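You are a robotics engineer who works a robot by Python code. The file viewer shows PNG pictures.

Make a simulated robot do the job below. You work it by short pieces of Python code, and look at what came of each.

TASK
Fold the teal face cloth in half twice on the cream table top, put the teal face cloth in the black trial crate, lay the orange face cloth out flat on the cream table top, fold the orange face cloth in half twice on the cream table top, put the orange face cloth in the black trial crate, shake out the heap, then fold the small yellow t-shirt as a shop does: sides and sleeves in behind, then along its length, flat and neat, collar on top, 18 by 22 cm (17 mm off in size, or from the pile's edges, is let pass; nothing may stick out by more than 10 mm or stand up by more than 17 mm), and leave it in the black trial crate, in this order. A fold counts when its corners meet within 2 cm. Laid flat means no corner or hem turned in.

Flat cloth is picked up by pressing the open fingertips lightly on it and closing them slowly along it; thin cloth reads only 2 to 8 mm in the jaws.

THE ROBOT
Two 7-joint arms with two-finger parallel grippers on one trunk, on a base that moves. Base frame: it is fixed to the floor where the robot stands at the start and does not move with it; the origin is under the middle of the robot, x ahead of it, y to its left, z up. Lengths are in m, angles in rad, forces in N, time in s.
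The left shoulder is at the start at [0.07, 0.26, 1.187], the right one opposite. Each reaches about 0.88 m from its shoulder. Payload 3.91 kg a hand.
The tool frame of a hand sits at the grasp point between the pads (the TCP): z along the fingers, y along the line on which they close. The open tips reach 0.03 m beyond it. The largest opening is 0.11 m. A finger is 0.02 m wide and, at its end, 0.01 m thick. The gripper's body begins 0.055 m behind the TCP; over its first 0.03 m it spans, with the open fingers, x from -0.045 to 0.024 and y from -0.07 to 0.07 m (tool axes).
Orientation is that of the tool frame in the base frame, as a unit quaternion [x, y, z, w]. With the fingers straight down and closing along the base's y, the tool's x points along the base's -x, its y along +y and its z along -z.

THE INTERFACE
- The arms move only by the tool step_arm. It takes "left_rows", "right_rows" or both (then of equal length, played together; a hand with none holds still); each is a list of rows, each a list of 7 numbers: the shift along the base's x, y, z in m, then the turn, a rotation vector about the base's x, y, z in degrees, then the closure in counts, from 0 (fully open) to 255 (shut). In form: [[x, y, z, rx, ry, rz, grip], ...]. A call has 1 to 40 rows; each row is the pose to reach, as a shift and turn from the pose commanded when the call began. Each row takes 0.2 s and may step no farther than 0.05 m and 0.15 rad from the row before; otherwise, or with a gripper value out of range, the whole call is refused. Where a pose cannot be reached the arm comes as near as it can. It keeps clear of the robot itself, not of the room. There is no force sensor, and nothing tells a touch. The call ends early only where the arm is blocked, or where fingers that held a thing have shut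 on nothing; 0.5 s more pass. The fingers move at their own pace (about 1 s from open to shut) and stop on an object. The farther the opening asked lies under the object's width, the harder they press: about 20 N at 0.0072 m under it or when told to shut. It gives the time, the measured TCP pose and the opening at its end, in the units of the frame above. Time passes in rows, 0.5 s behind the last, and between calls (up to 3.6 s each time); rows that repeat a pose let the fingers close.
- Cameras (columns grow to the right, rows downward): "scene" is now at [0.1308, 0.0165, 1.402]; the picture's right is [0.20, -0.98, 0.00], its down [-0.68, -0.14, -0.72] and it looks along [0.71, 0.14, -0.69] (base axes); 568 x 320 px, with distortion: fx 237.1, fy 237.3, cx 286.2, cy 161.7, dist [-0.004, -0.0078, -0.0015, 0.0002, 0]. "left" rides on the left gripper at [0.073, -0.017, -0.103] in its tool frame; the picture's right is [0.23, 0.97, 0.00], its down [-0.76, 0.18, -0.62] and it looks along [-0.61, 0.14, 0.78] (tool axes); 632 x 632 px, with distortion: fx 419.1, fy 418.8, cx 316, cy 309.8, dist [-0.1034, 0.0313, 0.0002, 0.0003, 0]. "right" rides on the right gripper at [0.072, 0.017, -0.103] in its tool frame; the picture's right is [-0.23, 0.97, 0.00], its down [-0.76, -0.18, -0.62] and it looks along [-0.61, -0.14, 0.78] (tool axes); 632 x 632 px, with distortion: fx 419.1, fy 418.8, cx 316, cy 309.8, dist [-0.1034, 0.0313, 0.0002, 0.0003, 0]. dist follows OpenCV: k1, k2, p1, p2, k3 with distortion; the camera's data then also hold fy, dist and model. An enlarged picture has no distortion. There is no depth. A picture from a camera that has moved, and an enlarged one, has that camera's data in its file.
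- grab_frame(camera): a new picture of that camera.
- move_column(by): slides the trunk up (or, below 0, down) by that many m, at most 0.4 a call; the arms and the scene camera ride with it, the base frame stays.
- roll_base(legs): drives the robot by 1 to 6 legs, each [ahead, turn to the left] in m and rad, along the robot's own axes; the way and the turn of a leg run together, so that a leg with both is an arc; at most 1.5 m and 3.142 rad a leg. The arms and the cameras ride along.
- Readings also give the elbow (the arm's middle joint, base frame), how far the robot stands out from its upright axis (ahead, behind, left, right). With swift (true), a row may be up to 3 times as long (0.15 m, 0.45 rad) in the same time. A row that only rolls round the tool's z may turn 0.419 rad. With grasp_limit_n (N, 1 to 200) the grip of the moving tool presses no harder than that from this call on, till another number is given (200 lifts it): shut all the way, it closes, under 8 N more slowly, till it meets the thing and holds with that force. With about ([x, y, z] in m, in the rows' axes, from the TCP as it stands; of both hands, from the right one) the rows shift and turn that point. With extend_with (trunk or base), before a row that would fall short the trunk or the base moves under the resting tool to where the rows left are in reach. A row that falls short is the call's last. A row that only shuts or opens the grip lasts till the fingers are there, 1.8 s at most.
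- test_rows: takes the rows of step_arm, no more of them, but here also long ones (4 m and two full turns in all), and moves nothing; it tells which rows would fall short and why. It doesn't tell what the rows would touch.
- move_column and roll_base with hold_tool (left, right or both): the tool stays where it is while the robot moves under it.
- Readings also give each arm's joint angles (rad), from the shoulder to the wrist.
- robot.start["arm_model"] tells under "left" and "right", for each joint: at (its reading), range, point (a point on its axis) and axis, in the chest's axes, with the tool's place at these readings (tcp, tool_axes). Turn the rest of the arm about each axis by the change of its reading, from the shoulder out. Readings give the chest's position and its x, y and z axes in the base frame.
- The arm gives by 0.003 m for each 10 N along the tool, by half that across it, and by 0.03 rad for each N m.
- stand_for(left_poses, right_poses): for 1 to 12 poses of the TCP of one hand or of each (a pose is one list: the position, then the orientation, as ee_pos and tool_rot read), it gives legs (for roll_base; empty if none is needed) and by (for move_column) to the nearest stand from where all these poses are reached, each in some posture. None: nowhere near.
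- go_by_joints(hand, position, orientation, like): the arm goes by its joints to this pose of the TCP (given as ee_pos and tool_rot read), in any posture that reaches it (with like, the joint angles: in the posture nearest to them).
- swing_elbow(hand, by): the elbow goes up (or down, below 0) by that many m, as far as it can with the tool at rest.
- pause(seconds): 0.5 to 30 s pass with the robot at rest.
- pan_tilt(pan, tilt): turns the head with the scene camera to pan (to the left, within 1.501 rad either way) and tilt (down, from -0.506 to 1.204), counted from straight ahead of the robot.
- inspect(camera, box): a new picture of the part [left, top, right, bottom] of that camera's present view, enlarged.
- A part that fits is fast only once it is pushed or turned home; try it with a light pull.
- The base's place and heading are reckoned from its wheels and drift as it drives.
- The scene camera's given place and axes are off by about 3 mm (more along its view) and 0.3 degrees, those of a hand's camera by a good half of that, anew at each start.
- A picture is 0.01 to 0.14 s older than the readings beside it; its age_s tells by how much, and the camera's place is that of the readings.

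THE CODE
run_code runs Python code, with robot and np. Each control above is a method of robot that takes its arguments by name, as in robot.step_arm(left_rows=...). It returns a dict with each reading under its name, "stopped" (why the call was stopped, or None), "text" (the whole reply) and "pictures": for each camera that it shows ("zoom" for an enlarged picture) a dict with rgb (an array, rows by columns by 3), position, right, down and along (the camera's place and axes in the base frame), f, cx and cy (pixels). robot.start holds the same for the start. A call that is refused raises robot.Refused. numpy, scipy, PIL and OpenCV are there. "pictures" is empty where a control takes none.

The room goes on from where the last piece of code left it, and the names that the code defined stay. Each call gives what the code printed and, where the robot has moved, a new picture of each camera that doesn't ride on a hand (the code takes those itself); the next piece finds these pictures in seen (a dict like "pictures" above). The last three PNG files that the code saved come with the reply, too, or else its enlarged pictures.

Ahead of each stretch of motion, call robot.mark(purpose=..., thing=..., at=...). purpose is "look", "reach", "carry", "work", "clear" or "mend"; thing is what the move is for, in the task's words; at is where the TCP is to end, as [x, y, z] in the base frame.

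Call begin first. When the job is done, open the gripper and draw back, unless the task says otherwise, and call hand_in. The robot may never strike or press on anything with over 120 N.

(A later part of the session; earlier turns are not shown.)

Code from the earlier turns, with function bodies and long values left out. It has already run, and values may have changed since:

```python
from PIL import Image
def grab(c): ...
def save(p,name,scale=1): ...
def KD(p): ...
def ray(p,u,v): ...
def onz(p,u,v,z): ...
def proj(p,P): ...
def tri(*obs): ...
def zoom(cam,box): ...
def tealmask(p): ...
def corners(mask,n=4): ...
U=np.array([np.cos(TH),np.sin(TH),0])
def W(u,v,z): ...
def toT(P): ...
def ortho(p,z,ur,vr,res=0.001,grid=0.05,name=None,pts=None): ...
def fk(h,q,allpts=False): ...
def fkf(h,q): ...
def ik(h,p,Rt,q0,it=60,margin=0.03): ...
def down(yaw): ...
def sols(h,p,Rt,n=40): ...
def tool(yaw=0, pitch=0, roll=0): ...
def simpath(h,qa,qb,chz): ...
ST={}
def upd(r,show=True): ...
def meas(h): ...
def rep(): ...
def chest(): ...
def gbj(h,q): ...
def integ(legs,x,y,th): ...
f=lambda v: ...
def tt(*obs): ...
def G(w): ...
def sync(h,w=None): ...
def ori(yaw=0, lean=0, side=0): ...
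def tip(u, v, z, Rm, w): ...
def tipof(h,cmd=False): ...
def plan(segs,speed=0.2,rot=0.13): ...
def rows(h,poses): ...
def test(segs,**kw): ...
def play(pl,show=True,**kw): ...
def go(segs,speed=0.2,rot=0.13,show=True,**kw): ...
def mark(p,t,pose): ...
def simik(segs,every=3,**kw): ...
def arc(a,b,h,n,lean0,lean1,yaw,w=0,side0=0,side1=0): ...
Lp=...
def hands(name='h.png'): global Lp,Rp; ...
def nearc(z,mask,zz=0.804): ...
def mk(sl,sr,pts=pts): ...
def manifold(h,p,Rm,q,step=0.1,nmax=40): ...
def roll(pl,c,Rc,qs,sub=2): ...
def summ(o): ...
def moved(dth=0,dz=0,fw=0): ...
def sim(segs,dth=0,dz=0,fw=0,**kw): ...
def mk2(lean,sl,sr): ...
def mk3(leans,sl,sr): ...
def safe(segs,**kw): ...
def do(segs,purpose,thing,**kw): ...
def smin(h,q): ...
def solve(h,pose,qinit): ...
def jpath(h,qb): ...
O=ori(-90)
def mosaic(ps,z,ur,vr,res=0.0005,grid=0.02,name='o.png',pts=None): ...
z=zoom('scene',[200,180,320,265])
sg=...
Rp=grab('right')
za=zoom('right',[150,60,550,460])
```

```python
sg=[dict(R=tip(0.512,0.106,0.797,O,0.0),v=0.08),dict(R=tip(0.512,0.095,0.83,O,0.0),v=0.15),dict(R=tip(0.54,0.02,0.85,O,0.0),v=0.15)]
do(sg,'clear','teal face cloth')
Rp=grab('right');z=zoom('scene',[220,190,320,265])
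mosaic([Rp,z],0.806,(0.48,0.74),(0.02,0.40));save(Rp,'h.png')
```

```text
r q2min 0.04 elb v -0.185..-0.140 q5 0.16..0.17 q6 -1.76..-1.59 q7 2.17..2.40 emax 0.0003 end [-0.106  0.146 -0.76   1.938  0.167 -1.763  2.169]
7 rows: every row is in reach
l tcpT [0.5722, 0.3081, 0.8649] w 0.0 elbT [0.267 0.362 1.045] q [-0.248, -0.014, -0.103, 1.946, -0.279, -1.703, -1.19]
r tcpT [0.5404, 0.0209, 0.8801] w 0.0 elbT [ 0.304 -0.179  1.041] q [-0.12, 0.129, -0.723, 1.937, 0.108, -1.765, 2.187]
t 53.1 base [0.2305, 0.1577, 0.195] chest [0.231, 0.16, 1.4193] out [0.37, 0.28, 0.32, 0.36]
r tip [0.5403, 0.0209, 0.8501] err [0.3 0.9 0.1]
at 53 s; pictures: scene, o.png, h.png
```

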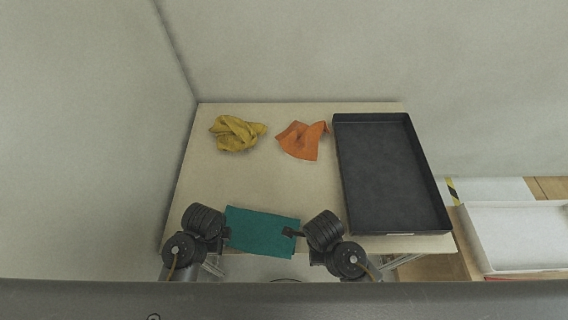

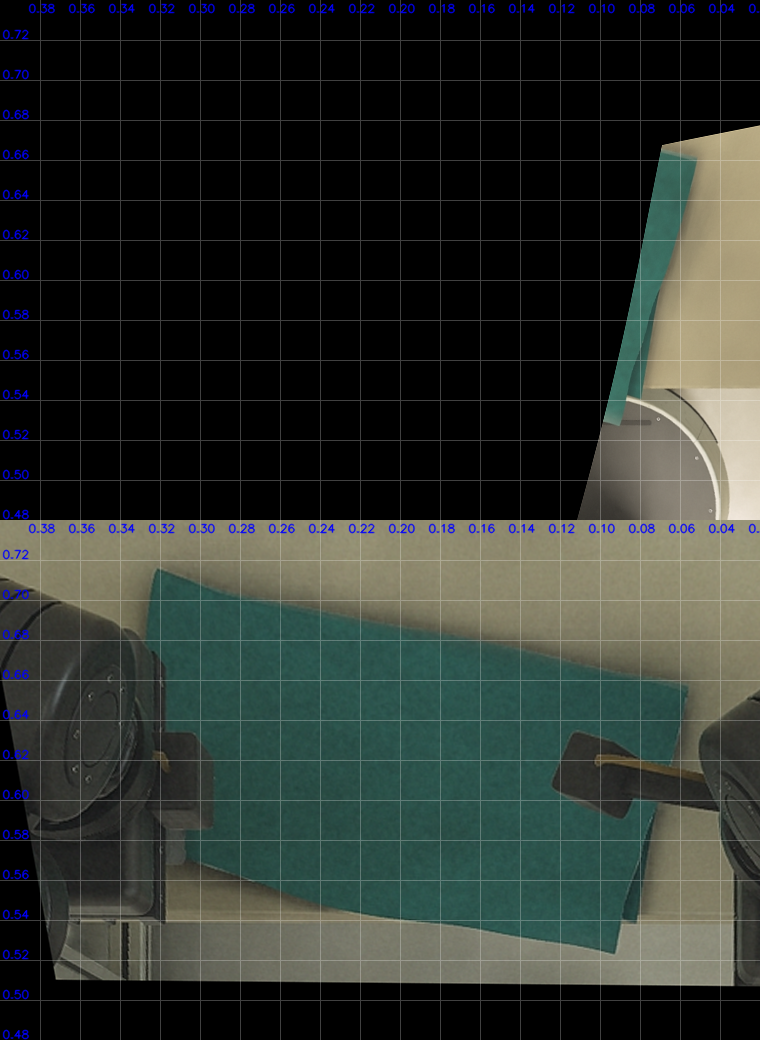

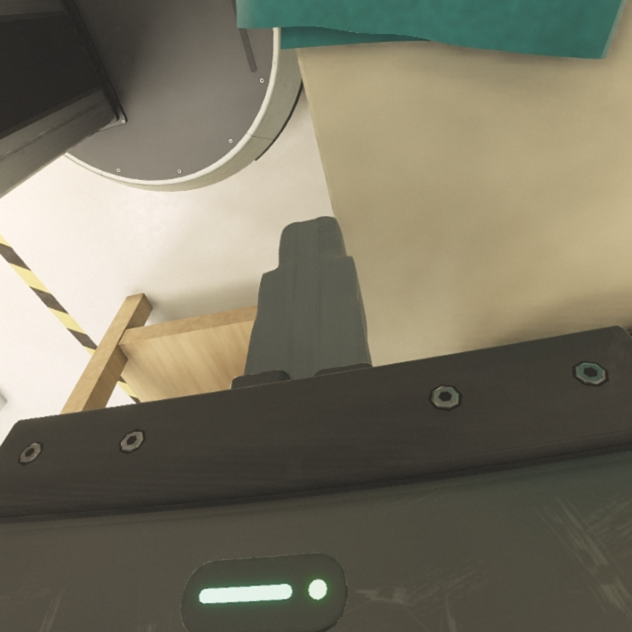

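```python
za=zoom('right',[215,0,315,100]);zb=zoom('scene',[272,240,308,264])
save(za,'za.png');save(zb,'zb.png',1.5)
```

```text
at 53 s; pictures: za.png, zb.png
```

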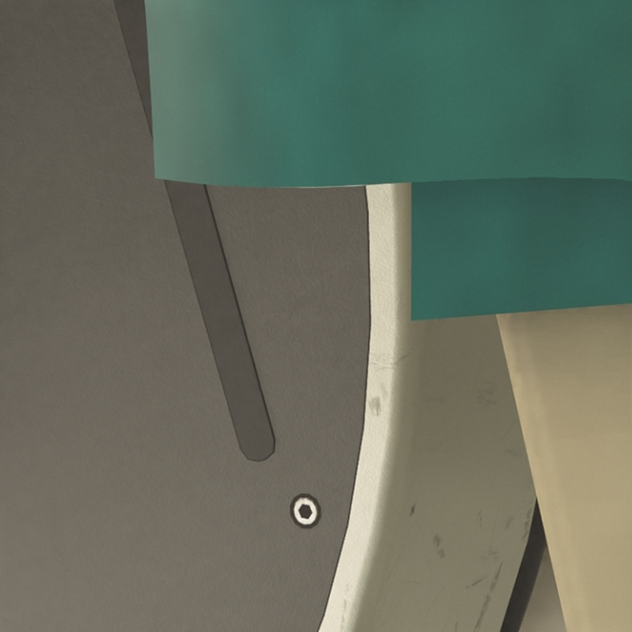

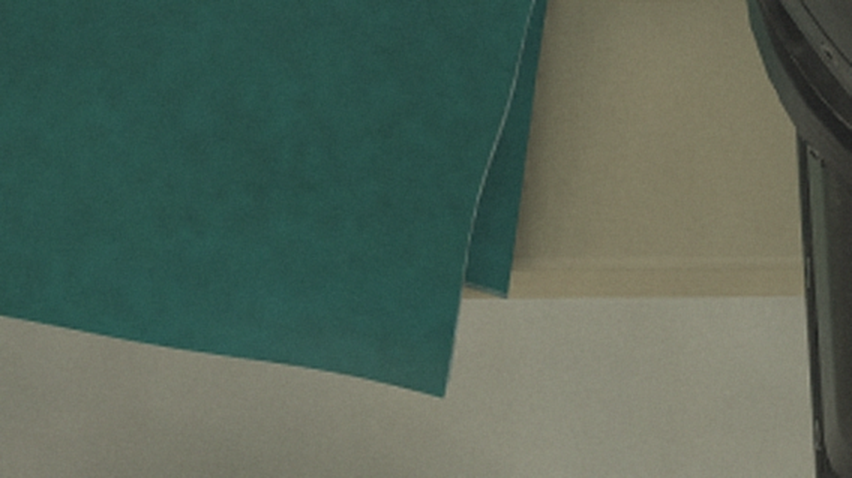

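```python
robot.mark(purpose='mend',thing='teal face cloth',at=(np.array(ST['right_ee_pos'])-0.09*U).tolist())
r=upd(robot.roll_base(legs=[[-0.09,0]]))
sync('left');sync('right')
def finger(u,v,z,Rm,w,sgn):  # pose given by the inner tip edge of the finger on the tool's sgn*y side
    return [W(u,v,z)-0.03*Rm[:,2]-sgn*w/2*Rm[:,1],Rm,w]
A=ori(-90,45,8);print('tool y in table frame',toT(A[:,1]))
sg=[dict(R=finger(0.495,0.108,0.80,A,0.07,-1))]
simik(sg,every=1);do(sg,'mend','teal face cloth')
Rp=grab('right');save(Rp,'h.png');z=zoom('scene',[220,170,320,245]);mosaic([Rp,z],0.802,(0.48,0.74),(0.02,0.40))
```

```text
l tcpT [0.4815, 0.3082, 0.8658] w 0.0 elbT [0.179 0.361 1.045] q [-0.248, -0.014, -0.103, 1.946, -0.279, -1.703, -1.19]
r tcpT [0.4494, 0.0214, 0.8808] w 0.0 elbT [ 0.216 -0.178  1.041] q [-0.119, 0.129, -0.726, 1.937, 0.106, -1.765, 2.19]
t 54.6 base [0.1436, 0.1453, 0.198] chest [0.1407, 0.1417, 1.4193] out [0.37, 0.28, 0.32, 0.36]
tool y in table frame [ 0.707 -0.098  0.7  ]
r 1 q [-0.071  0.2   -0.854  1.936  0.095 -1.651  2.346] elb [ 0.064 -0.313 -0.376] elbT v -0.203 e 0.0000
r 2 q [ 0.04   0.287 -1.06   1.922  0.104 -1.55   2.559] elb [ 0.1   -0.341 -0.37 ] elbT v -0.232 e 0.0001
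r 3 q [ 0.237  0.354 -1.373  1.895  0.166 -1.473  2.813] elb [ 0.161 -0.363 -0.354] elbT v -0.254 e 0.0002
r 4 q [ 0.471  0.335 -1.766  1.848  0.392 -1.434  2.972] elb [ 0.231 -0.356 -0.33 ] elbT v -0.247 e 0.0001
r 5 q [ 0.627  0.229 -2.105  1.768  0.745 -1.425  2.972] elb [ 0.277 -0.32  -0.313] elbT v -0.212 e 0.0001
r 6 q [ 0.704  0.096 -2.356  1.659  1.024 -1.438  2.972] elb [ 0.298 -0.275 -0.303] elbT v -0.167 e 0.0000
r 7 q [ 0.718 -0.025 -2.536  1.523  1.225 -1.461  2.972] elb [ 0.299 -0.233 -0.301] elbT v -0.125 e 0.0001
   r q2min -0.03 elb v -0.254..-0.125 q5 0.10..1.23 q6 -1.65..-1.42 q7 2.35..2.97 emax 0.0002 end [ 0.718 -0.025 -2.536  1.523  1.225 -1.461  2.972]
7 rows: every row is in reach
l tcpT [0.4842, 0.308, 0.865] w 0.0 elbT [0.18  0.362 1.045] q [-0.248, -0.014, -0.103, 1.946, -0.279, -1.703, -1.19]
r tcpT [0.5011, 0.1008, 0.8445] w 0.0698 elbT [ 0.473 -0.123  1.122] q [0.737, -0.031, -2.557, 1.532, 1.187, -1.473, 3.03]
t 56.8 base [0.1439, 0.1454, 0.198] chest [0.1447, 0.1422, 1.4193] out [0.39, 0.28, 0.32, 0.32]
r tip [0.5223, 0.1038, 0.8234] err [ 2.5 -0.7 -1.1]
at 57 s; pictures: scene, h.png, o.png
```

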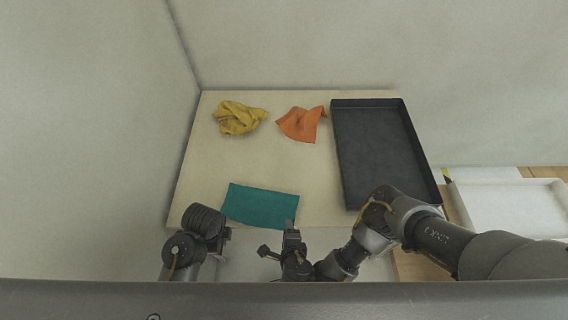

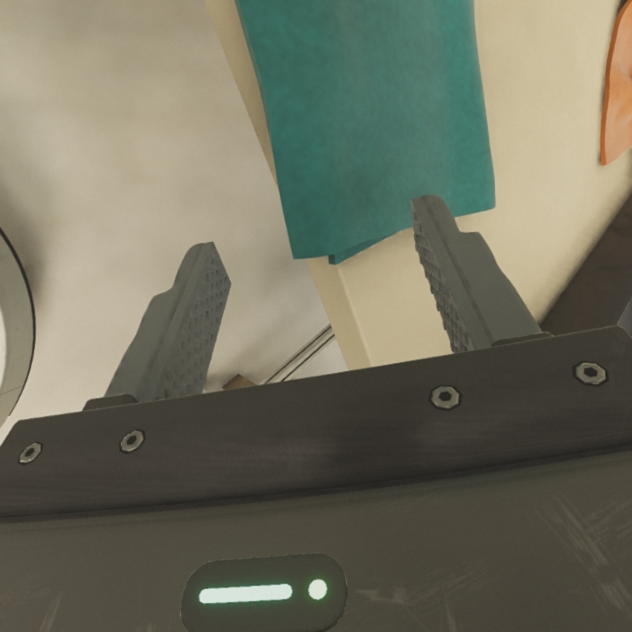

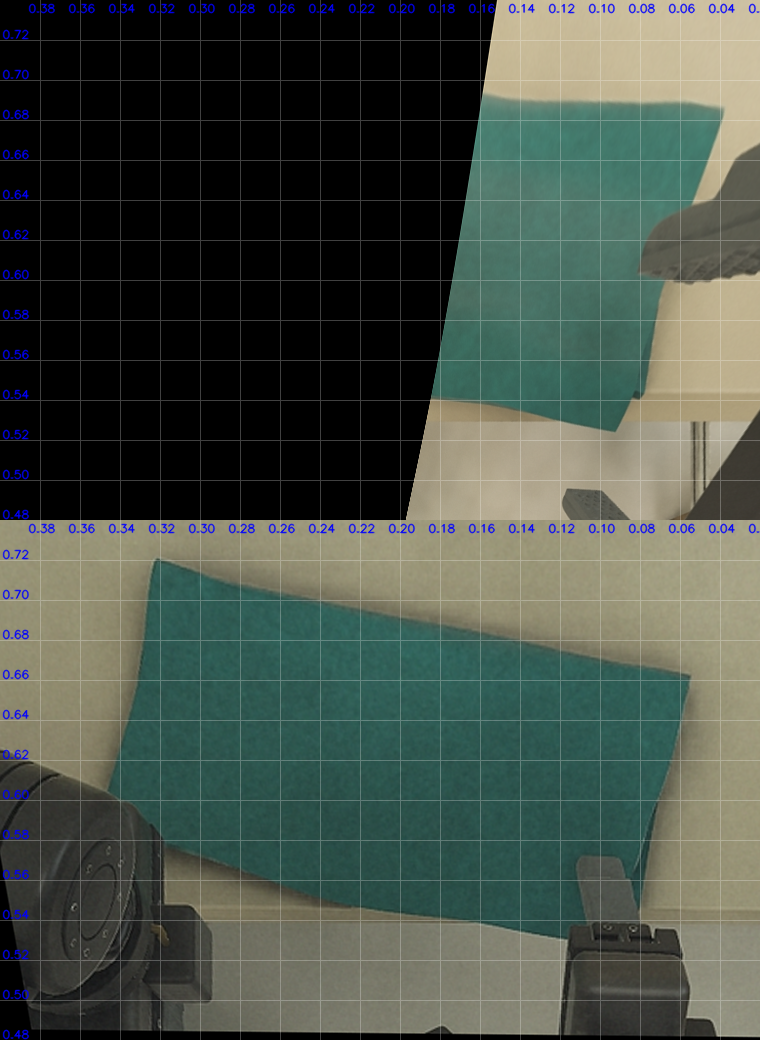

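```python
sync('right');A=ori(-90,45,14)
sg=[dict(R=finger(0.513,0.108,0.779,A,0.07,-1),v=0.1),dict(R=finger(0.539,0.108,0.779,A,0.07,-1),v=0.07),dict(R=finger(0.540,0.108,0.805,A,0.07,-1),v=0.05)]
do(sg,'mend','teal face cloth')
Rp=grab('right');za=zoom('right',[150,100,450,400]);save(np.hstack([Rp['rgb'],za['rgb']]),'h.png')
```

```text
r q2min 0.05 elb v -0.186..-0.150 q5 0.94..1.16 q6 -1.32..-1.11 q7 2.90..2.97 emax 0.0002 end [ 0.631  0.154 -2.196  1.545  1.041 -1.187  2.896]
7 rows: every row is in reach
l tcpT [0.4842, 0.3083, 0.8649] w 0.0 elbT [0.18  0.362 1.045] q [-0.248, -0.014, -0.103, 1.946, -0.279, -1.703, -1.19]
r tcpT [0.5431, 0.0973, 0.8495] w 0.0698 elbT [ 0.416 -0.194  1.087] q [0.531, 0.183, -2.042, 1.543, 1.063, -1.11, 2.726]
t 58.7 base [0.1439, 0.1454, 0.198] chest [0.1445, 0.1425, 1.4193] out [0.43, 0.28, 0.32, 0.38]
r tip [0.5642, 0.1024, 0.8288] err [-0.5  0.4 -0.2]
at 59 s; pictures: scene, h.png
```

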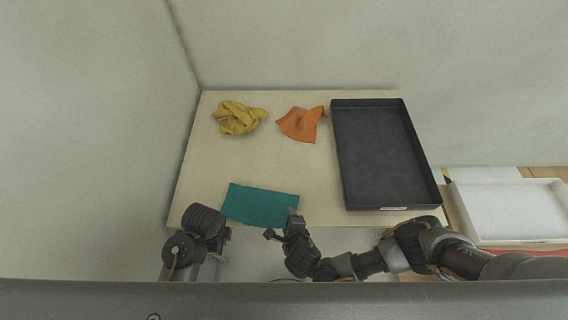

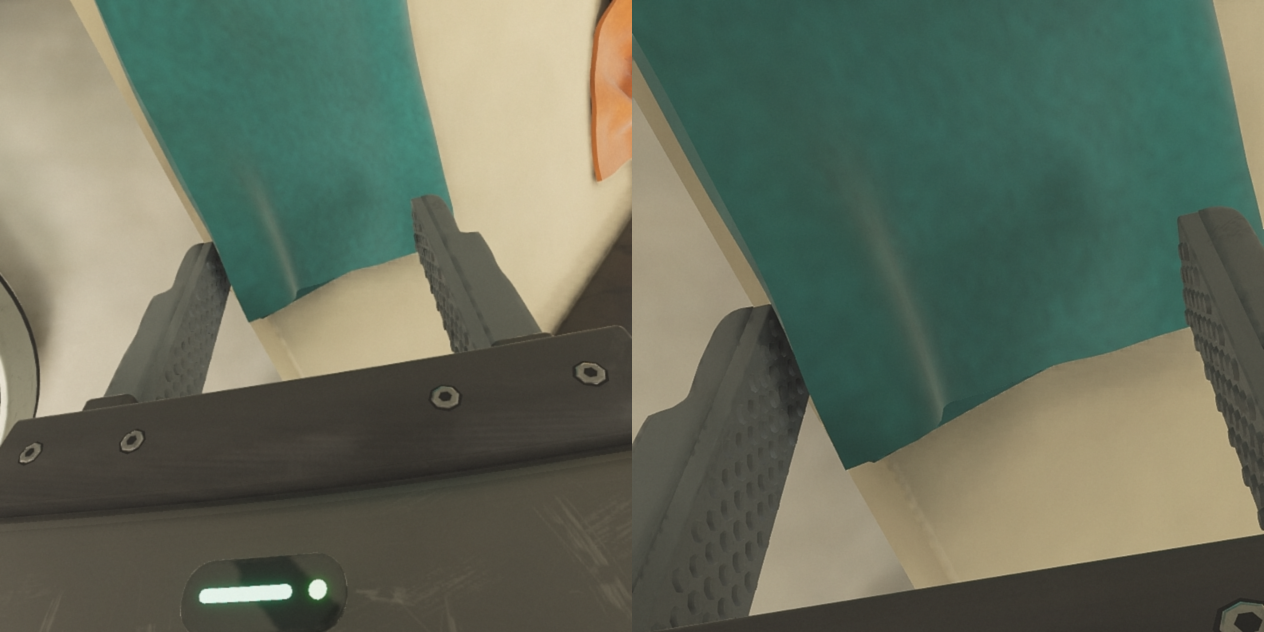

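```python
sg=[dict(R=finger(0.540,0.108,0.805,ori(-90,l,s),0.07,-1)) for l,s in((38,12),(31,10),(24,8),(17,5),(11,2),(6,0))]
simik(sg,every=1)
do(sg,'mend','teal face cloth')
Rp=grab('right');za=zoom('right',[150,60,500,410]);save(np.hstack([Rp['rgb'],za['rgb']]),'h.png')
z=zoom('scene',[230,175,320,240]);save(z,'z.png',1.5)
```

```text
r 1 q [ 0.517  0.242 -1.856  1.612  0.71  -1.163  2.84 ] elb [ 0.247 -0.322 -0.33 ] elbT v -0.214 e 0.0001
r 2 q [ 0.427  0.265 -1.563  1.637  0.322 -1.2    2.898] elb [ 0.225 -0.329 -0.34 ] elbT v -0.221 e 0.0000
r 3 q [ 0.311  0.219 -1.246  1.617 -0.014 -1.25   2.885] elb [ 0.194 -0.314 -0.355] elbT v -0.205 e 0.0003
r 4 q [ 0.263  0.17  -1.104  1.589 -0.142 -1.293  2.852] elb [ 0.182 -0.297 -0.361] elbT v -0.188 e 0.0001
r 5 q [ 0.229  0.115 -0.98   1.553 -0.242 -1.342  2.811] elb [ 0.173 -0.278 -0.365] elbT v -0.169 e 0.0000
r 6 q [ 0.206  0.018 -0.821  1.474 -0.357 -1.436  2.744] elb [ 0.168 -0.244 -0.366] elbT v -0.135 e 0.0001
r 7 q [ 0.207 -0.055 -0.715  1.397 -0.41  -1.505  2.688] elb [ 0.17  -0.219 -0.364] elbT v -0.110 e 0.0001
   r q2min -0.05 elb v -0.221..-0.110 q5 -0.41..0.71 q6 -1.50..-1.16 q7 2.69..2.90 emax 0.0003 end [ 0.207 -0.055 -0.715  1.397 -0.41  -1.504  2.688]
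7 rows: every row is in reach
l tcpT [0.4841, 0.3081, 0.865] w 0.0 elbT [0.18  0.361 1.045] q [-0.248, -0.016, -0.101, 1.948, -0.279, -1.705, -1.19]
r tcpT [0.5715, 0.1087, 0.8389] w 0.0698 elbT [ 0.329 -0.104  1.053] q [0.18, -0.068, -0.747, 1.414, -0.113, -1.518, 2.426]
t 60.6 base [0.1439, 0.1454, 0.198] chest [0.1444, 0.1421, 1.4188] out [0.45, 0.28, 0.32, 0.32]
r tip [0.5744, 0.1087, 0.809] err [-0.4  0.7  0.4]
at 61 s; pictures: scene, h.png, z.png
```

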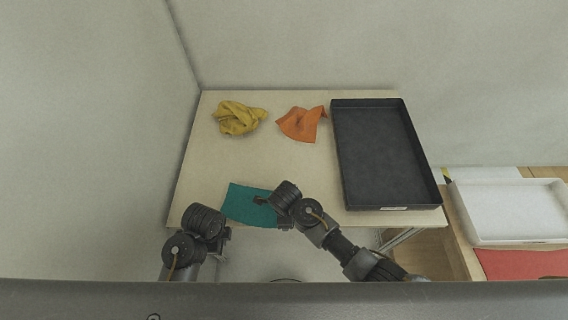

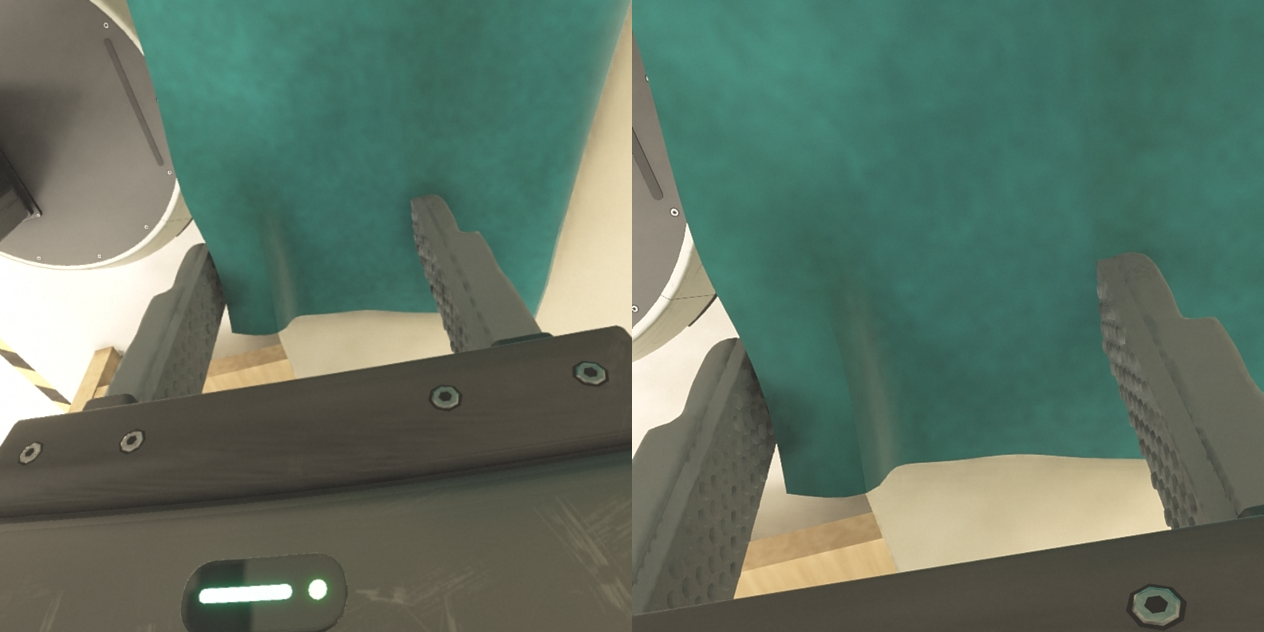

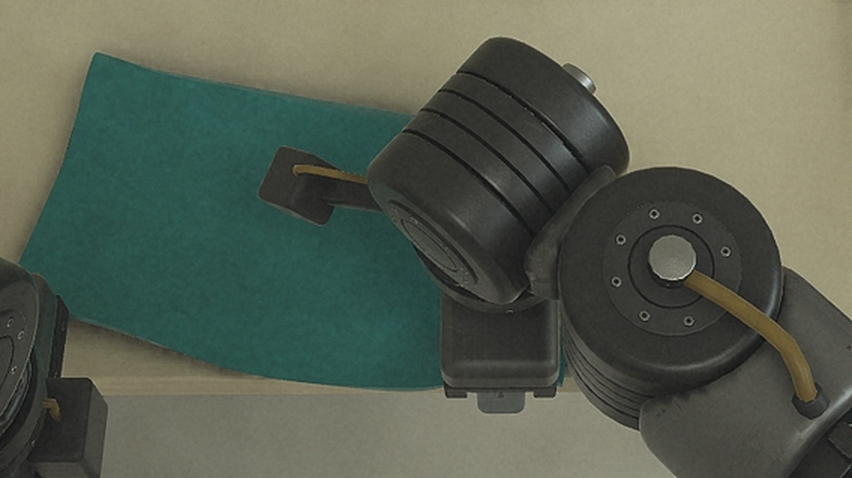

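```python
sg=[dict(R=finger(0.540,0.108,0.805,ori(-90,3.2,0),0.07,-1)),dict(R=finger(0.540,0.108,0.805,ori(-90,2.5,0),0.09,-1),n=3)]
do(sg,'mend','teal face cloth')
Rp=grab('right');za=zoom('right',[150,60,500,410]);save(np.hstack([Rp['rgb'],za['rgb']]),'h.png')
z=zoom('scene',[230,175,320,240]);save(z,'z.png',1.5)
```

```text
r q2min -0.12 elb v -0.095..-0.089 q5 -0.14..-0.14 q6 -1.54..-1.54 q7 2.37..2.39 emax 0.0001 end [ 0.201 -0.117 -0.657  1.342 -0.144 -1.537  2.372]
4 rows: every row is in reach
l tcpT [0.4841, 0.3084, 0.8649] w 0.0 elbT [0.18  0.361 1.045] q [-0.248, -0.016, -0.101, 1.948, -0.279, -1.705, -1.19]
r tcpT [0.5834, 0.109, 0.8373] w 0.0905 elbT [ 0.336 -0.089  1.058] q [0.199, -0.117, -0.66, 1.346, -0.138, -1.538, 2.37]
t 61.7 base [0.1439, 0.1454, 0.198] chest [0.1445, 0.1427, 1.4188] out [0.47, 0.28, 0.32, 0.32]
r tip [0.5847, 0.1091, 0.8073] err [-0.2  1.1  0.4]
at 62 s; pictures: scene, h.png, z.png
```

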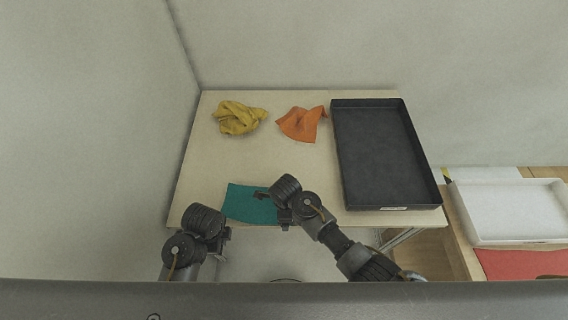

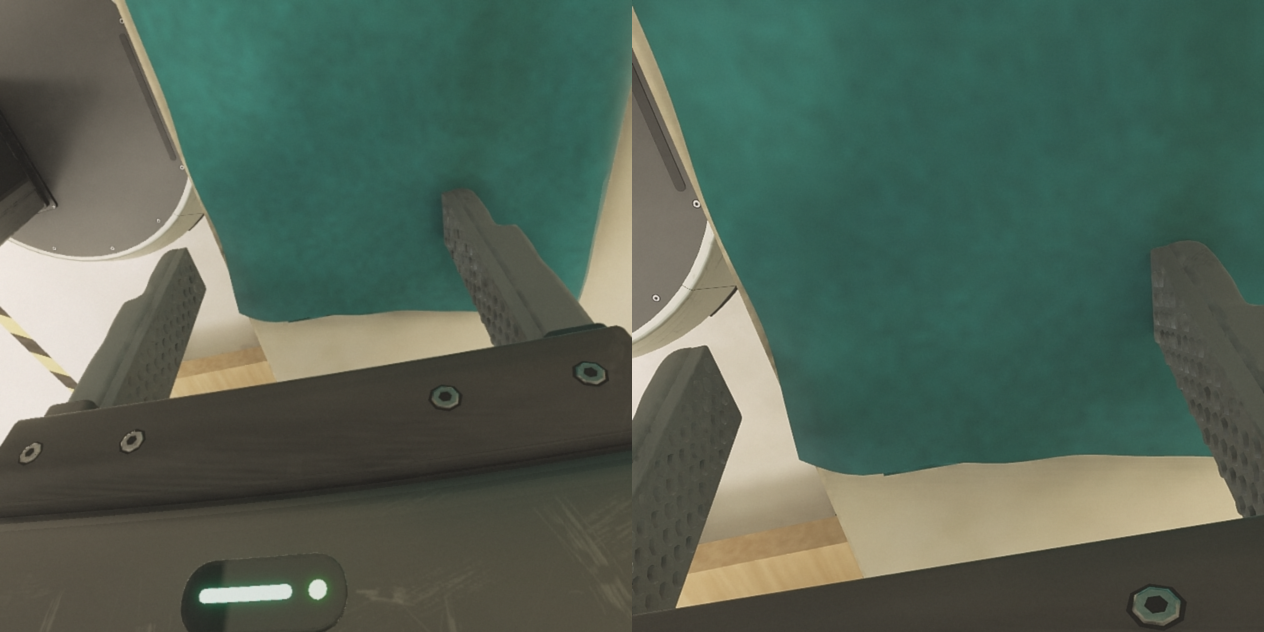

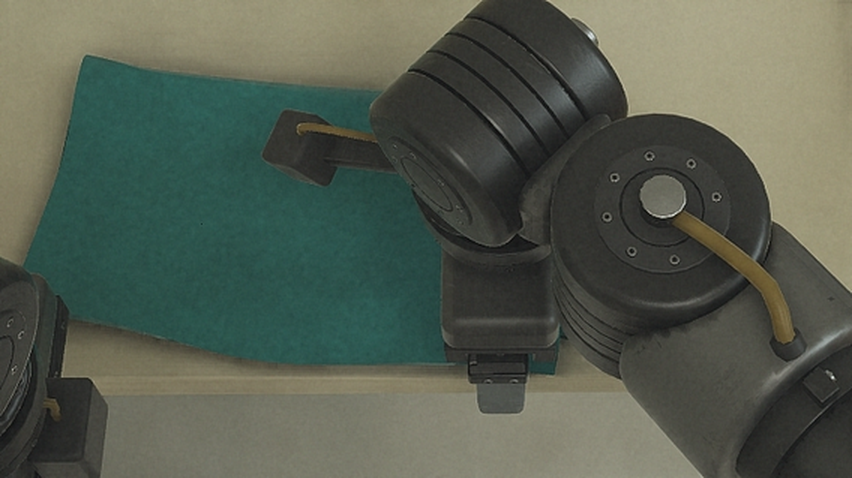

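```python
sg=[dict(R=tip(0.585,0.108,0.835,ori(-90,2,0),0.09),v=0.1),dict(R=tip(0.58,0.0,0.86,ori(-90,2,0),0.07))]
do(sg,'clear','teal face cloth')
Rp=grab('right');z=zoom('scene',[215,172,315,238]);mosaic([z],0.806,(0.50,0.76),(0.02,0.40))
zb=zoom('scene',[280,208,316,232]);save(zb,'zb.png',1.5)
```

```text
r q2min -0.13 elb v -0.120..-0.085 q5 -0.22..-0.15 q6 -1.76..-1.59 q7 2.14..2.36 emax 0.0001 end [ 0.058 -0.052 -0.355  1.713 -0.223 -1.758  2.137]
5 rows: every row is in reach
l tcpT [0.4842, 0.3083, 0.8649] w 0.0 elbT [0.18  0.361 1.045] q [-0.248, -0.016, -0.101, 1.948, -0.279, -1.705, -1.19]
r tcpT [0.5786, 0.0006, 0.8904] w 0.0698 elbT [ 0.289 -0.123  1.044] q [0.059, -0.044, -0.379, 1.717, -0.175, -1.759, 2.112]
t 63.3 base [0.1439, 0.1454, 0.198] chest [0.1447, 0.1426, 1.4188] out [0.46, 0.28, 0.32, 0.32]
r tip [0.5797, 0.0005, 0.8604] err [-0.3  0.5  0.4]
at 63 s; pictures: scene, o.png, zb.png
```

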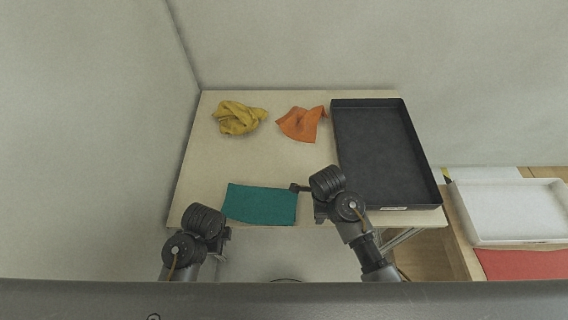

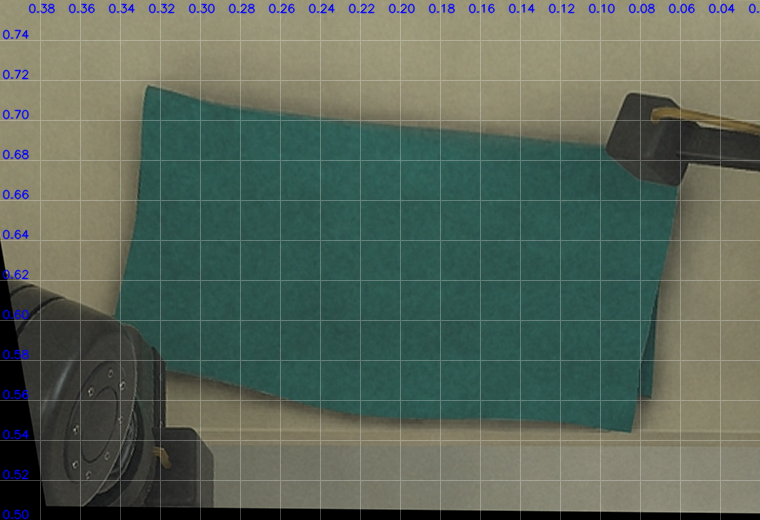

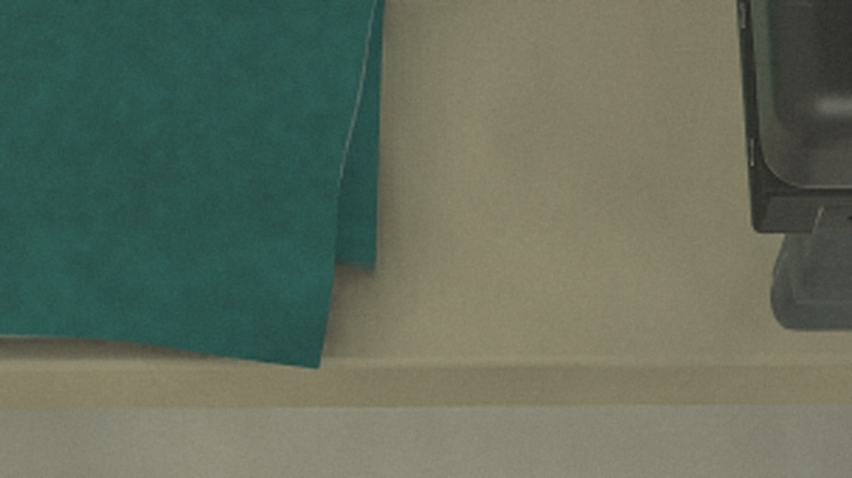

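```python
O0=ori(0)
sg=[dict(R=tip(0.555,0.1125,0.83,O0,0.036))]
simik(sg,every=3);do(sg,'mend','teal face cloth')
Rp=grab('right');save(Rp,'h.png');mosaic([Rp],0.804,(0.50,0.70),(0.02,0.22),res=0.0003,grid=0.01)
```

```text
r 1 q [ 0.061 -0.055 -0.38   1.701 -0.217 -1.751  2.037] elb [ 0.122 -0.228 -0.375] elbT v -0.119 e 0.0002
r 4 q [ 0.071 -0.085 -0.395  1.65  -0.347 -1.733  1.822] elb [ 0.125 -0.216 -0.373] elbT v -0.107 e 0.0002
r 7 q [ 0.091 -0.113 -0.418  1.587 -0.479 -1.715  1.618] elb [ 0.132 -0.205 -0.37 ] elbT v -0.096 e 0.0002
r 10 q [ 0.121 -0.139 -0.449  1.511 -0.611 -1.694  1.425] elb [ 0.143 -0.194 -0.367] elbT v -0.085 e 0.0002
r 13 q [ 0.165 -0.164 -0.495  1.417 -0.741 -1.665  1.245] elb [ 0.158 -0.184 -0.361] elbT v -0.075 e 0.0000
   r q2min -0.16 elb v -0.119..-0.075 q5 -0.74..-0.22 q6 -1.75..-1.67 q7 1.25..2.04 emax 0.0003 end [ 0.165 -0.164 -0.495  1.417 -0.741 -1.665  1.245]
13 rows: every row is in reach
l tcpT [0.4842, 0.3086, 0.8649] w 0.0 elbT [0.18  0.362 1.045] q [-0.248, -0.014, -0.103, 1.946, -0.279, -1.703, -1.19]
r tcpT [0.5544, 0.1133, 0.8599] w 0.0357 elbT [ 0.319 -0.081  1.055] q [0.147, -0.143, -0.56, 1.45, -0.496, -1.658, 1.061]
t 67.0 base [0.1439, 0.1454, 0.198] chest [0.1445, 0.143, 1.4194] out [0.44, 0.28, 0.32, 0.32]
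r tip [0.5546, 0.1134, 0.8299] err [-0.4  0.9 -0.1]
at 67 s; pictures: scene, h.png, o.png
```

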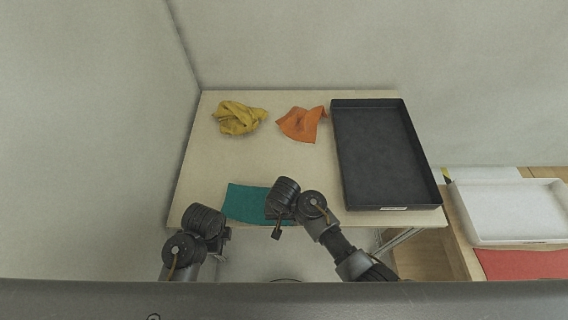

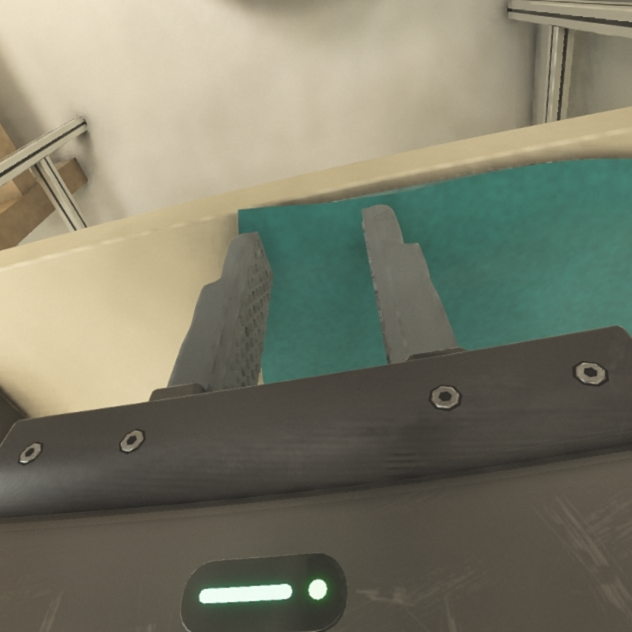

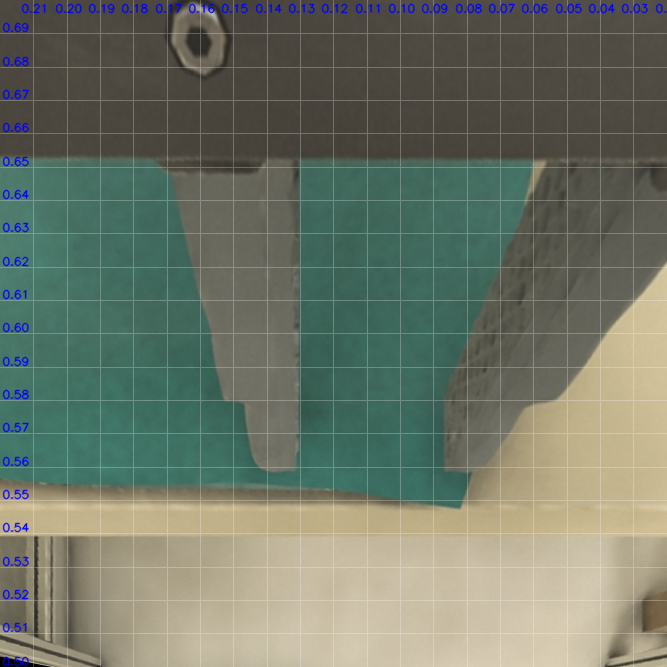

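```python
sg=[dict(R=tip(0.557,0.110,0.802,O0,0.036),v=0.06),dict(R=tip(0.557,0.110,0.802,O0,0.036)),dict(R=tip(0.557,0.123,0.802,O0,0.0),n=5),dict(R=tip(0.557,0.123,0.802,O0,0.0),n=2),dict(R=tip(0.565,0.123,0.835,ori(0,8),0.0),v=0.07)]
do(sg,'mend','teal face cloth')
Rp=grab('right');za=zoom('right',[150,60,500,410]);save(np.hstack([Rp['rgb'],za['rgb']]),'h.png')
```

```text
r q2min -0.13 elb v -0.108..-0.083 q5 -0.49..-0.43 q6 -1.63..-1.55 q7 1.07..1.18 emax 0.0000 end [ 0.196 -0.058 -0.76   1.496 -0.429 -1.576  1.183]
14 rows: every row is in reach
l tcpT [0.4842, 0.3082, 0.865] w 0.0 elbT [0.18  0.361 1.045] q [-0.248, -0.016, -0.103, 1.946, -0.279, -1.703, -1.19]
r tcpT [0.5612, 0.1237, 0.8646] w 0.0043 elbT [ 0.334 -0.108  1.055] q [0.199, -0.058, -0.77, 1.494, -0.408, -1.578, 1.178]
t 70.2 base [0.1439, 0.1454, 0.198] chest [0.1447, 0.1425, 1.4194] out [0.43, 0.28, 0.32, 0.32]
r tip [0.5654, 0.1236, 0.8349] err [ 0.4  0.6 -0.1]
at 70 s; pictures: scene, h.png
```

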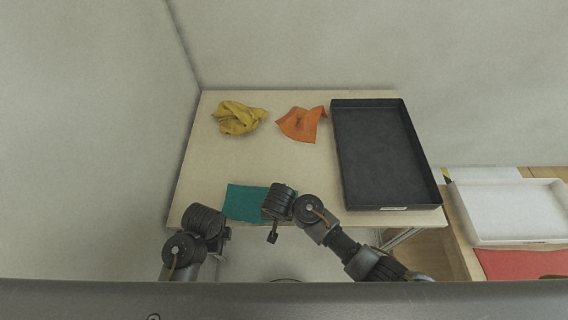

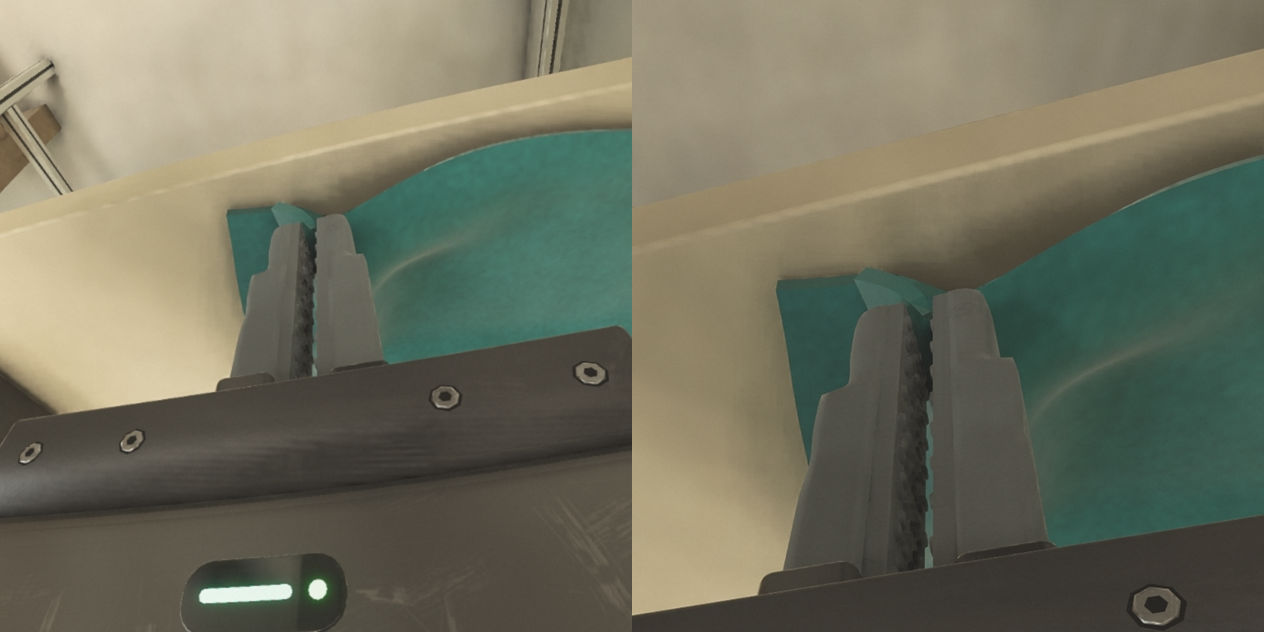

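```python
print('lower corner',toT(onz(Rp,227,210,0.804)))
sg=[dict(R=tip(0.59,0.130,0.875,ori(0,12),0.0)),dict(R=tip(0.625,0.140,0.90,ori(0,16),0.0)),dict(R=tip(0.66,0.145,0.905,ori(0,18),0.0))]
do(sg,'mend','teal face cloth',speed=0.1)
Rp=grab('right');save(Rp,'h.png');z=zoom('scene',[215,165,315,238]);save(z,'z.png',1.5)
```

```text
lower corner [0.563 0.086 0.804]
   r q2min -0.09 elb v -0.107..-0.094 q5 -0.41..-0.40 q6 -1.64..-1.58 q7 1.17..1.20 emax 0.0002 end [ 0.396 -0.094 -0.805  1.458 -0.396 -1.581  1.197]
8 rows: every row is in reach
l tcpT [0.484, 0.3085, 0.8649] w 0.0 elbT [0.18  0.362 1.045] q [-0.248, -0.014, -0.103, 1.946, -0.279, -1.703, -1.19]
r tcpT [0.6505, 0.1462, 0.9335] w 0.0043 elbT [ 0.403 -0.094  1.082] q [0.4, -0.091, -0.824, 1.459, -0.368, -1.581, 1.19]
t 72.4 base [0.1439, 0.1454, 0.198] chest [0.1443, 0.1427, 1.4194] out [0.5, 0.28, 0.32, 0.32]
r tip [0.6599, 0.1461, 0.905] err [-0.1  1.1  0. ]
at 73 s; pictures: scene, h.png, z.png
```

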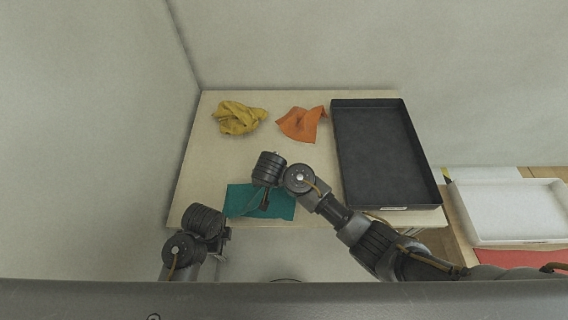

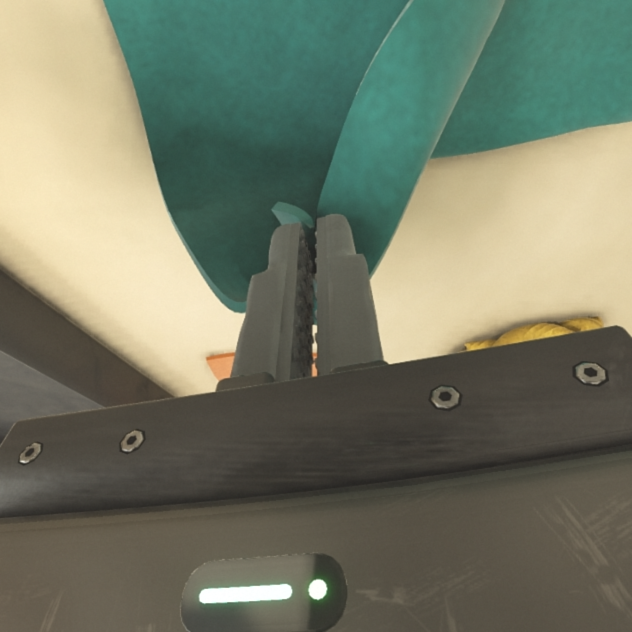

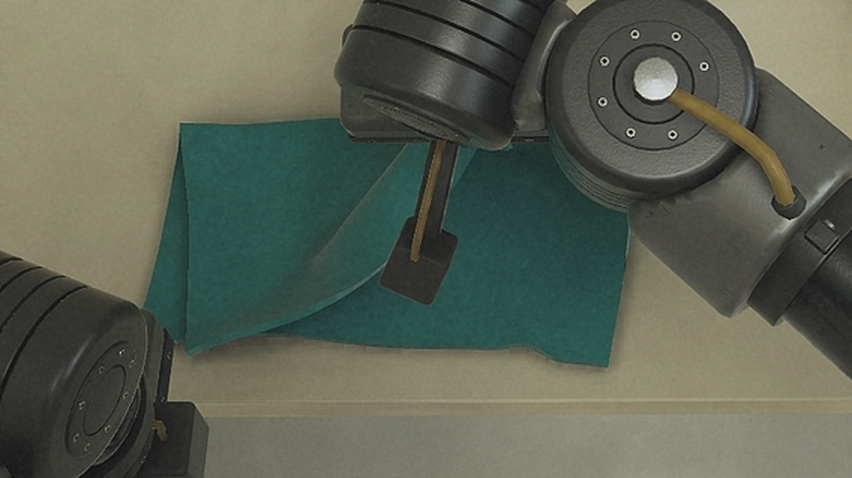

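```python
sg=[dict(R=tip(0.62,0.142,0.885,ori(0,15),0.0)),dict(R=tip(0.59,0.136,0.85,ori(0,9),0.0)),dict(R=tip(0.573,0.131,0.815,ori(0,4),0.0))]
do(sg,'mend','teal face cloth',speed=0.1)
Rp=grab('right');Lp=grab('left');save(np.hstack([Lp['rgb'],Rp['rgb']]),'h.png');z=zoom('scene',[215,165,315,238]);save(z,'z.png',1.5)
```

```text
r q2min -0.12 elb v -0.099..-0.088 q5 -0.41..-0.38 q6 -1.60..-1.54 q7 1.11..1.19 emax 0.0003 end [ 0.224 -0.116 -0.705  1.347 -0.406 -1.537  1.109]
8 rows: every row is in reach
l tcpT [0.4841, 0.3084, 0.8649] w 0.0 elbT [0.18  0.362 1.045] q [-0.248, -0.014, -0.103, 1.946, -0.279, -1.703, -1.19]
r tcpT [0.5702, 0.1323, 0.8451] w 0.0043 elbT [ 0.344 -0.088  1.06 ] q [0.225, -0.113, -0.724, 1.351, -0.379, -1.538, 1.105]
t 75.2 base [0.1439, 0.1454, 0.198] chest [0.1446, 0.1427, 1.4194] out [0.44, 0.28, 0.32, 0.32]
r tip [0.5724, 0.1321, 0.8152] err [-0.6  1.1  0.2]
at 75 s; pictures: scene, h.png, z.png
```

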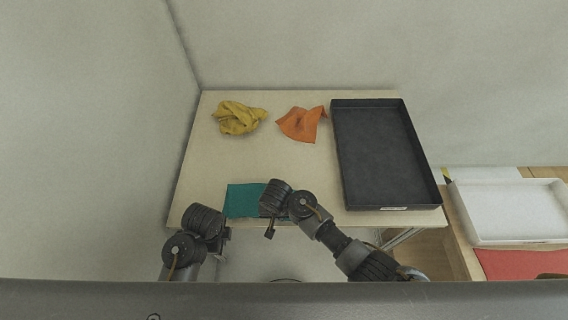

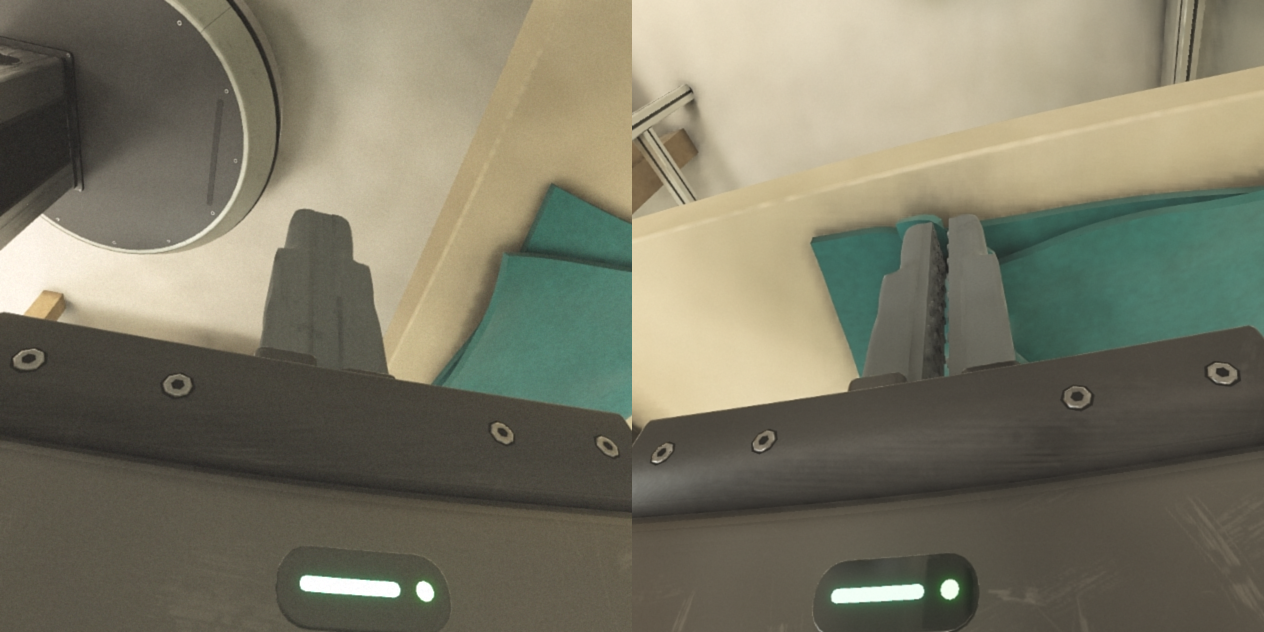

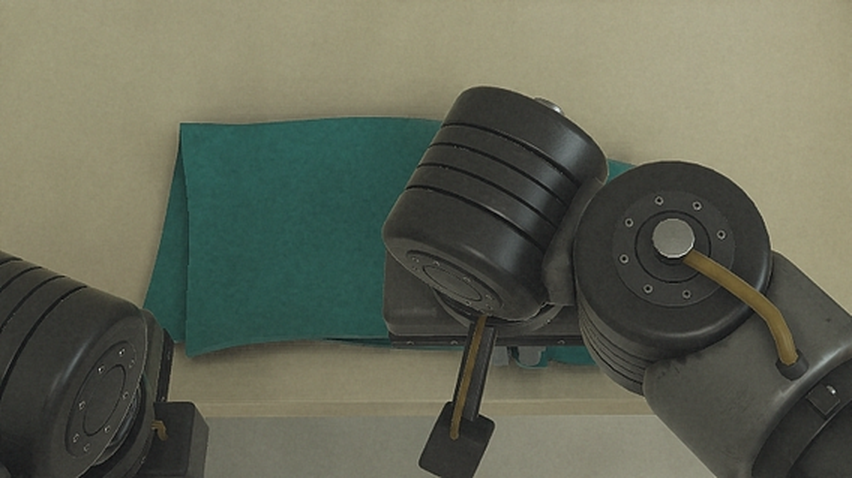

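```python
print('top-left',toT(onz(Lp,503,253,0.808)),'lower-left',toT(onz(Lp,553,185,0.804)),'lower right',toT(onz(Rp,181,238,0.804)))
sg=[dict(L=tip(0.594,0.298,0.83,ori(0),0.0),R=tip(0.572,0.129,0.8065,ori(0,2),0.0))]
simik(sg,every=3);do(sg,'mend','teal face cloth')
hands();mosaic([Lp],0.806,(0.52,0.72),(0.20,0.40),res=0.0003,grid=0.01)
```

```text
top-left [0.571 0.308 0.808] lower-left [0.578 0.342 0.804] lower right [0.566 0.079 0.804]
l 1 q [-0.233 -0.006 -0.122  1.936 -0.238 -1.704 -1.086] elb [ 0.013  0.254 -0.375] elbT v 0.364 e 0.0000
l 4 q [-0.162  0.011 -0.171  1.874 -0.115 -1.708 -0.793] elb [ 0.039  0.259 -0.378] elbT v 0.369 e 0.0000
l 7 q [-0.09   0.023 -0.218  1.805  0.015 -1.709 -0.511] elb [ 0.066  0.262 -0.38 ] elbT v 0.372 e 0.0000
l 10 q [-0.017  0.026 -0.26   1.729  0.151 -1.705 -0.243] elb [ 0.093  0.262 -0.379] elbT v 0.372 e 0.0000
l 13 q [ 0.057  0.02  -0.294  1.642  0.291 -1.696  0.012] elb [ 0.121  0.259 -0.376] elbT v 0.368 e 0.0000
r 1 q [ 0.222 -0.116 -0.706  1.347 -0.388 -1.537  1.092] elb [ 0.175 -0.196 -0.359] elbT v -0.087 e 0.0001
r 4 q [ 0.222 -0.121 -0.696  1.336 -0.39  -1.535  1.086] elb [ 0.175 -0.195 -0.359] elbT v -0.086 e 0.0000
r 7 q [ 0.223 -0.124 -0.688  1.326 -0.393 -1.534  1.081] elb [ 0.176 -0.194 -0.358] elbT v -0.085 e 0.0000
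r 10 q [ 0.223 -0.128 -0.679  1.315 -0.395 -1.532  1.076] elb [ 0.176 -0.193 -0.358] elbT v -0.084 e 0.0000
r 13 q [ 0.224 -0.132 -0.671  1.304 -0.398 -1.53   1.07 ] elb [ 0.176 -0.191 -0.358] elbT v -0.082 e 0.0000
   l q2min -0.01 elb v 0.364..0.372 q5 -0.24..0.29 q6 -1.71..-1.70 q7 -1.09..0.01 emax 0.0003 end [ 0.057  0.02  -0.294  1.642  0.291 -1.696  0.012]
   r q2min -0.13 elb v -0.087..-0.082 q5 -0.40..-0.39 q6 -1.54..-1.53 q7 1.07..1.09 emax 0.0000 end [ 0.224 -0.132 -0.671  1.304 -0.398 -1.53   1.07 ]
13 rows: every row is in reach
l tcpT [0.5964, 0.298, 0.8591] w 0.0 elbT [0.296 0.366 1.044] q [0.063, 0.014, -0.284, 1.632, 0.283, -1.693, 0.005]
r tcpT [0.5708, 0.1304, 0.8376] w 0.0043 elbT [ 0.345 -0.083  1.061] q [0.223, -0.129, -0.682, 1.311, -0.389, -1.527, 1.079]
t 78.4 base [0.1439, 0.1454, 0.198] chest [0.1443, 0.1426, 1.4194] out [0.47, 0.28, 0.32, 0.32]
l tip [0.5964, 0.2979, 0.8291] err [ 2.4 -0.1 -0.9]
r tip [0.5721, 0.1304, 0.8076] err [0.1 1.4 1.1]
at 78 s; pictures: scene, h.png, o.png
```

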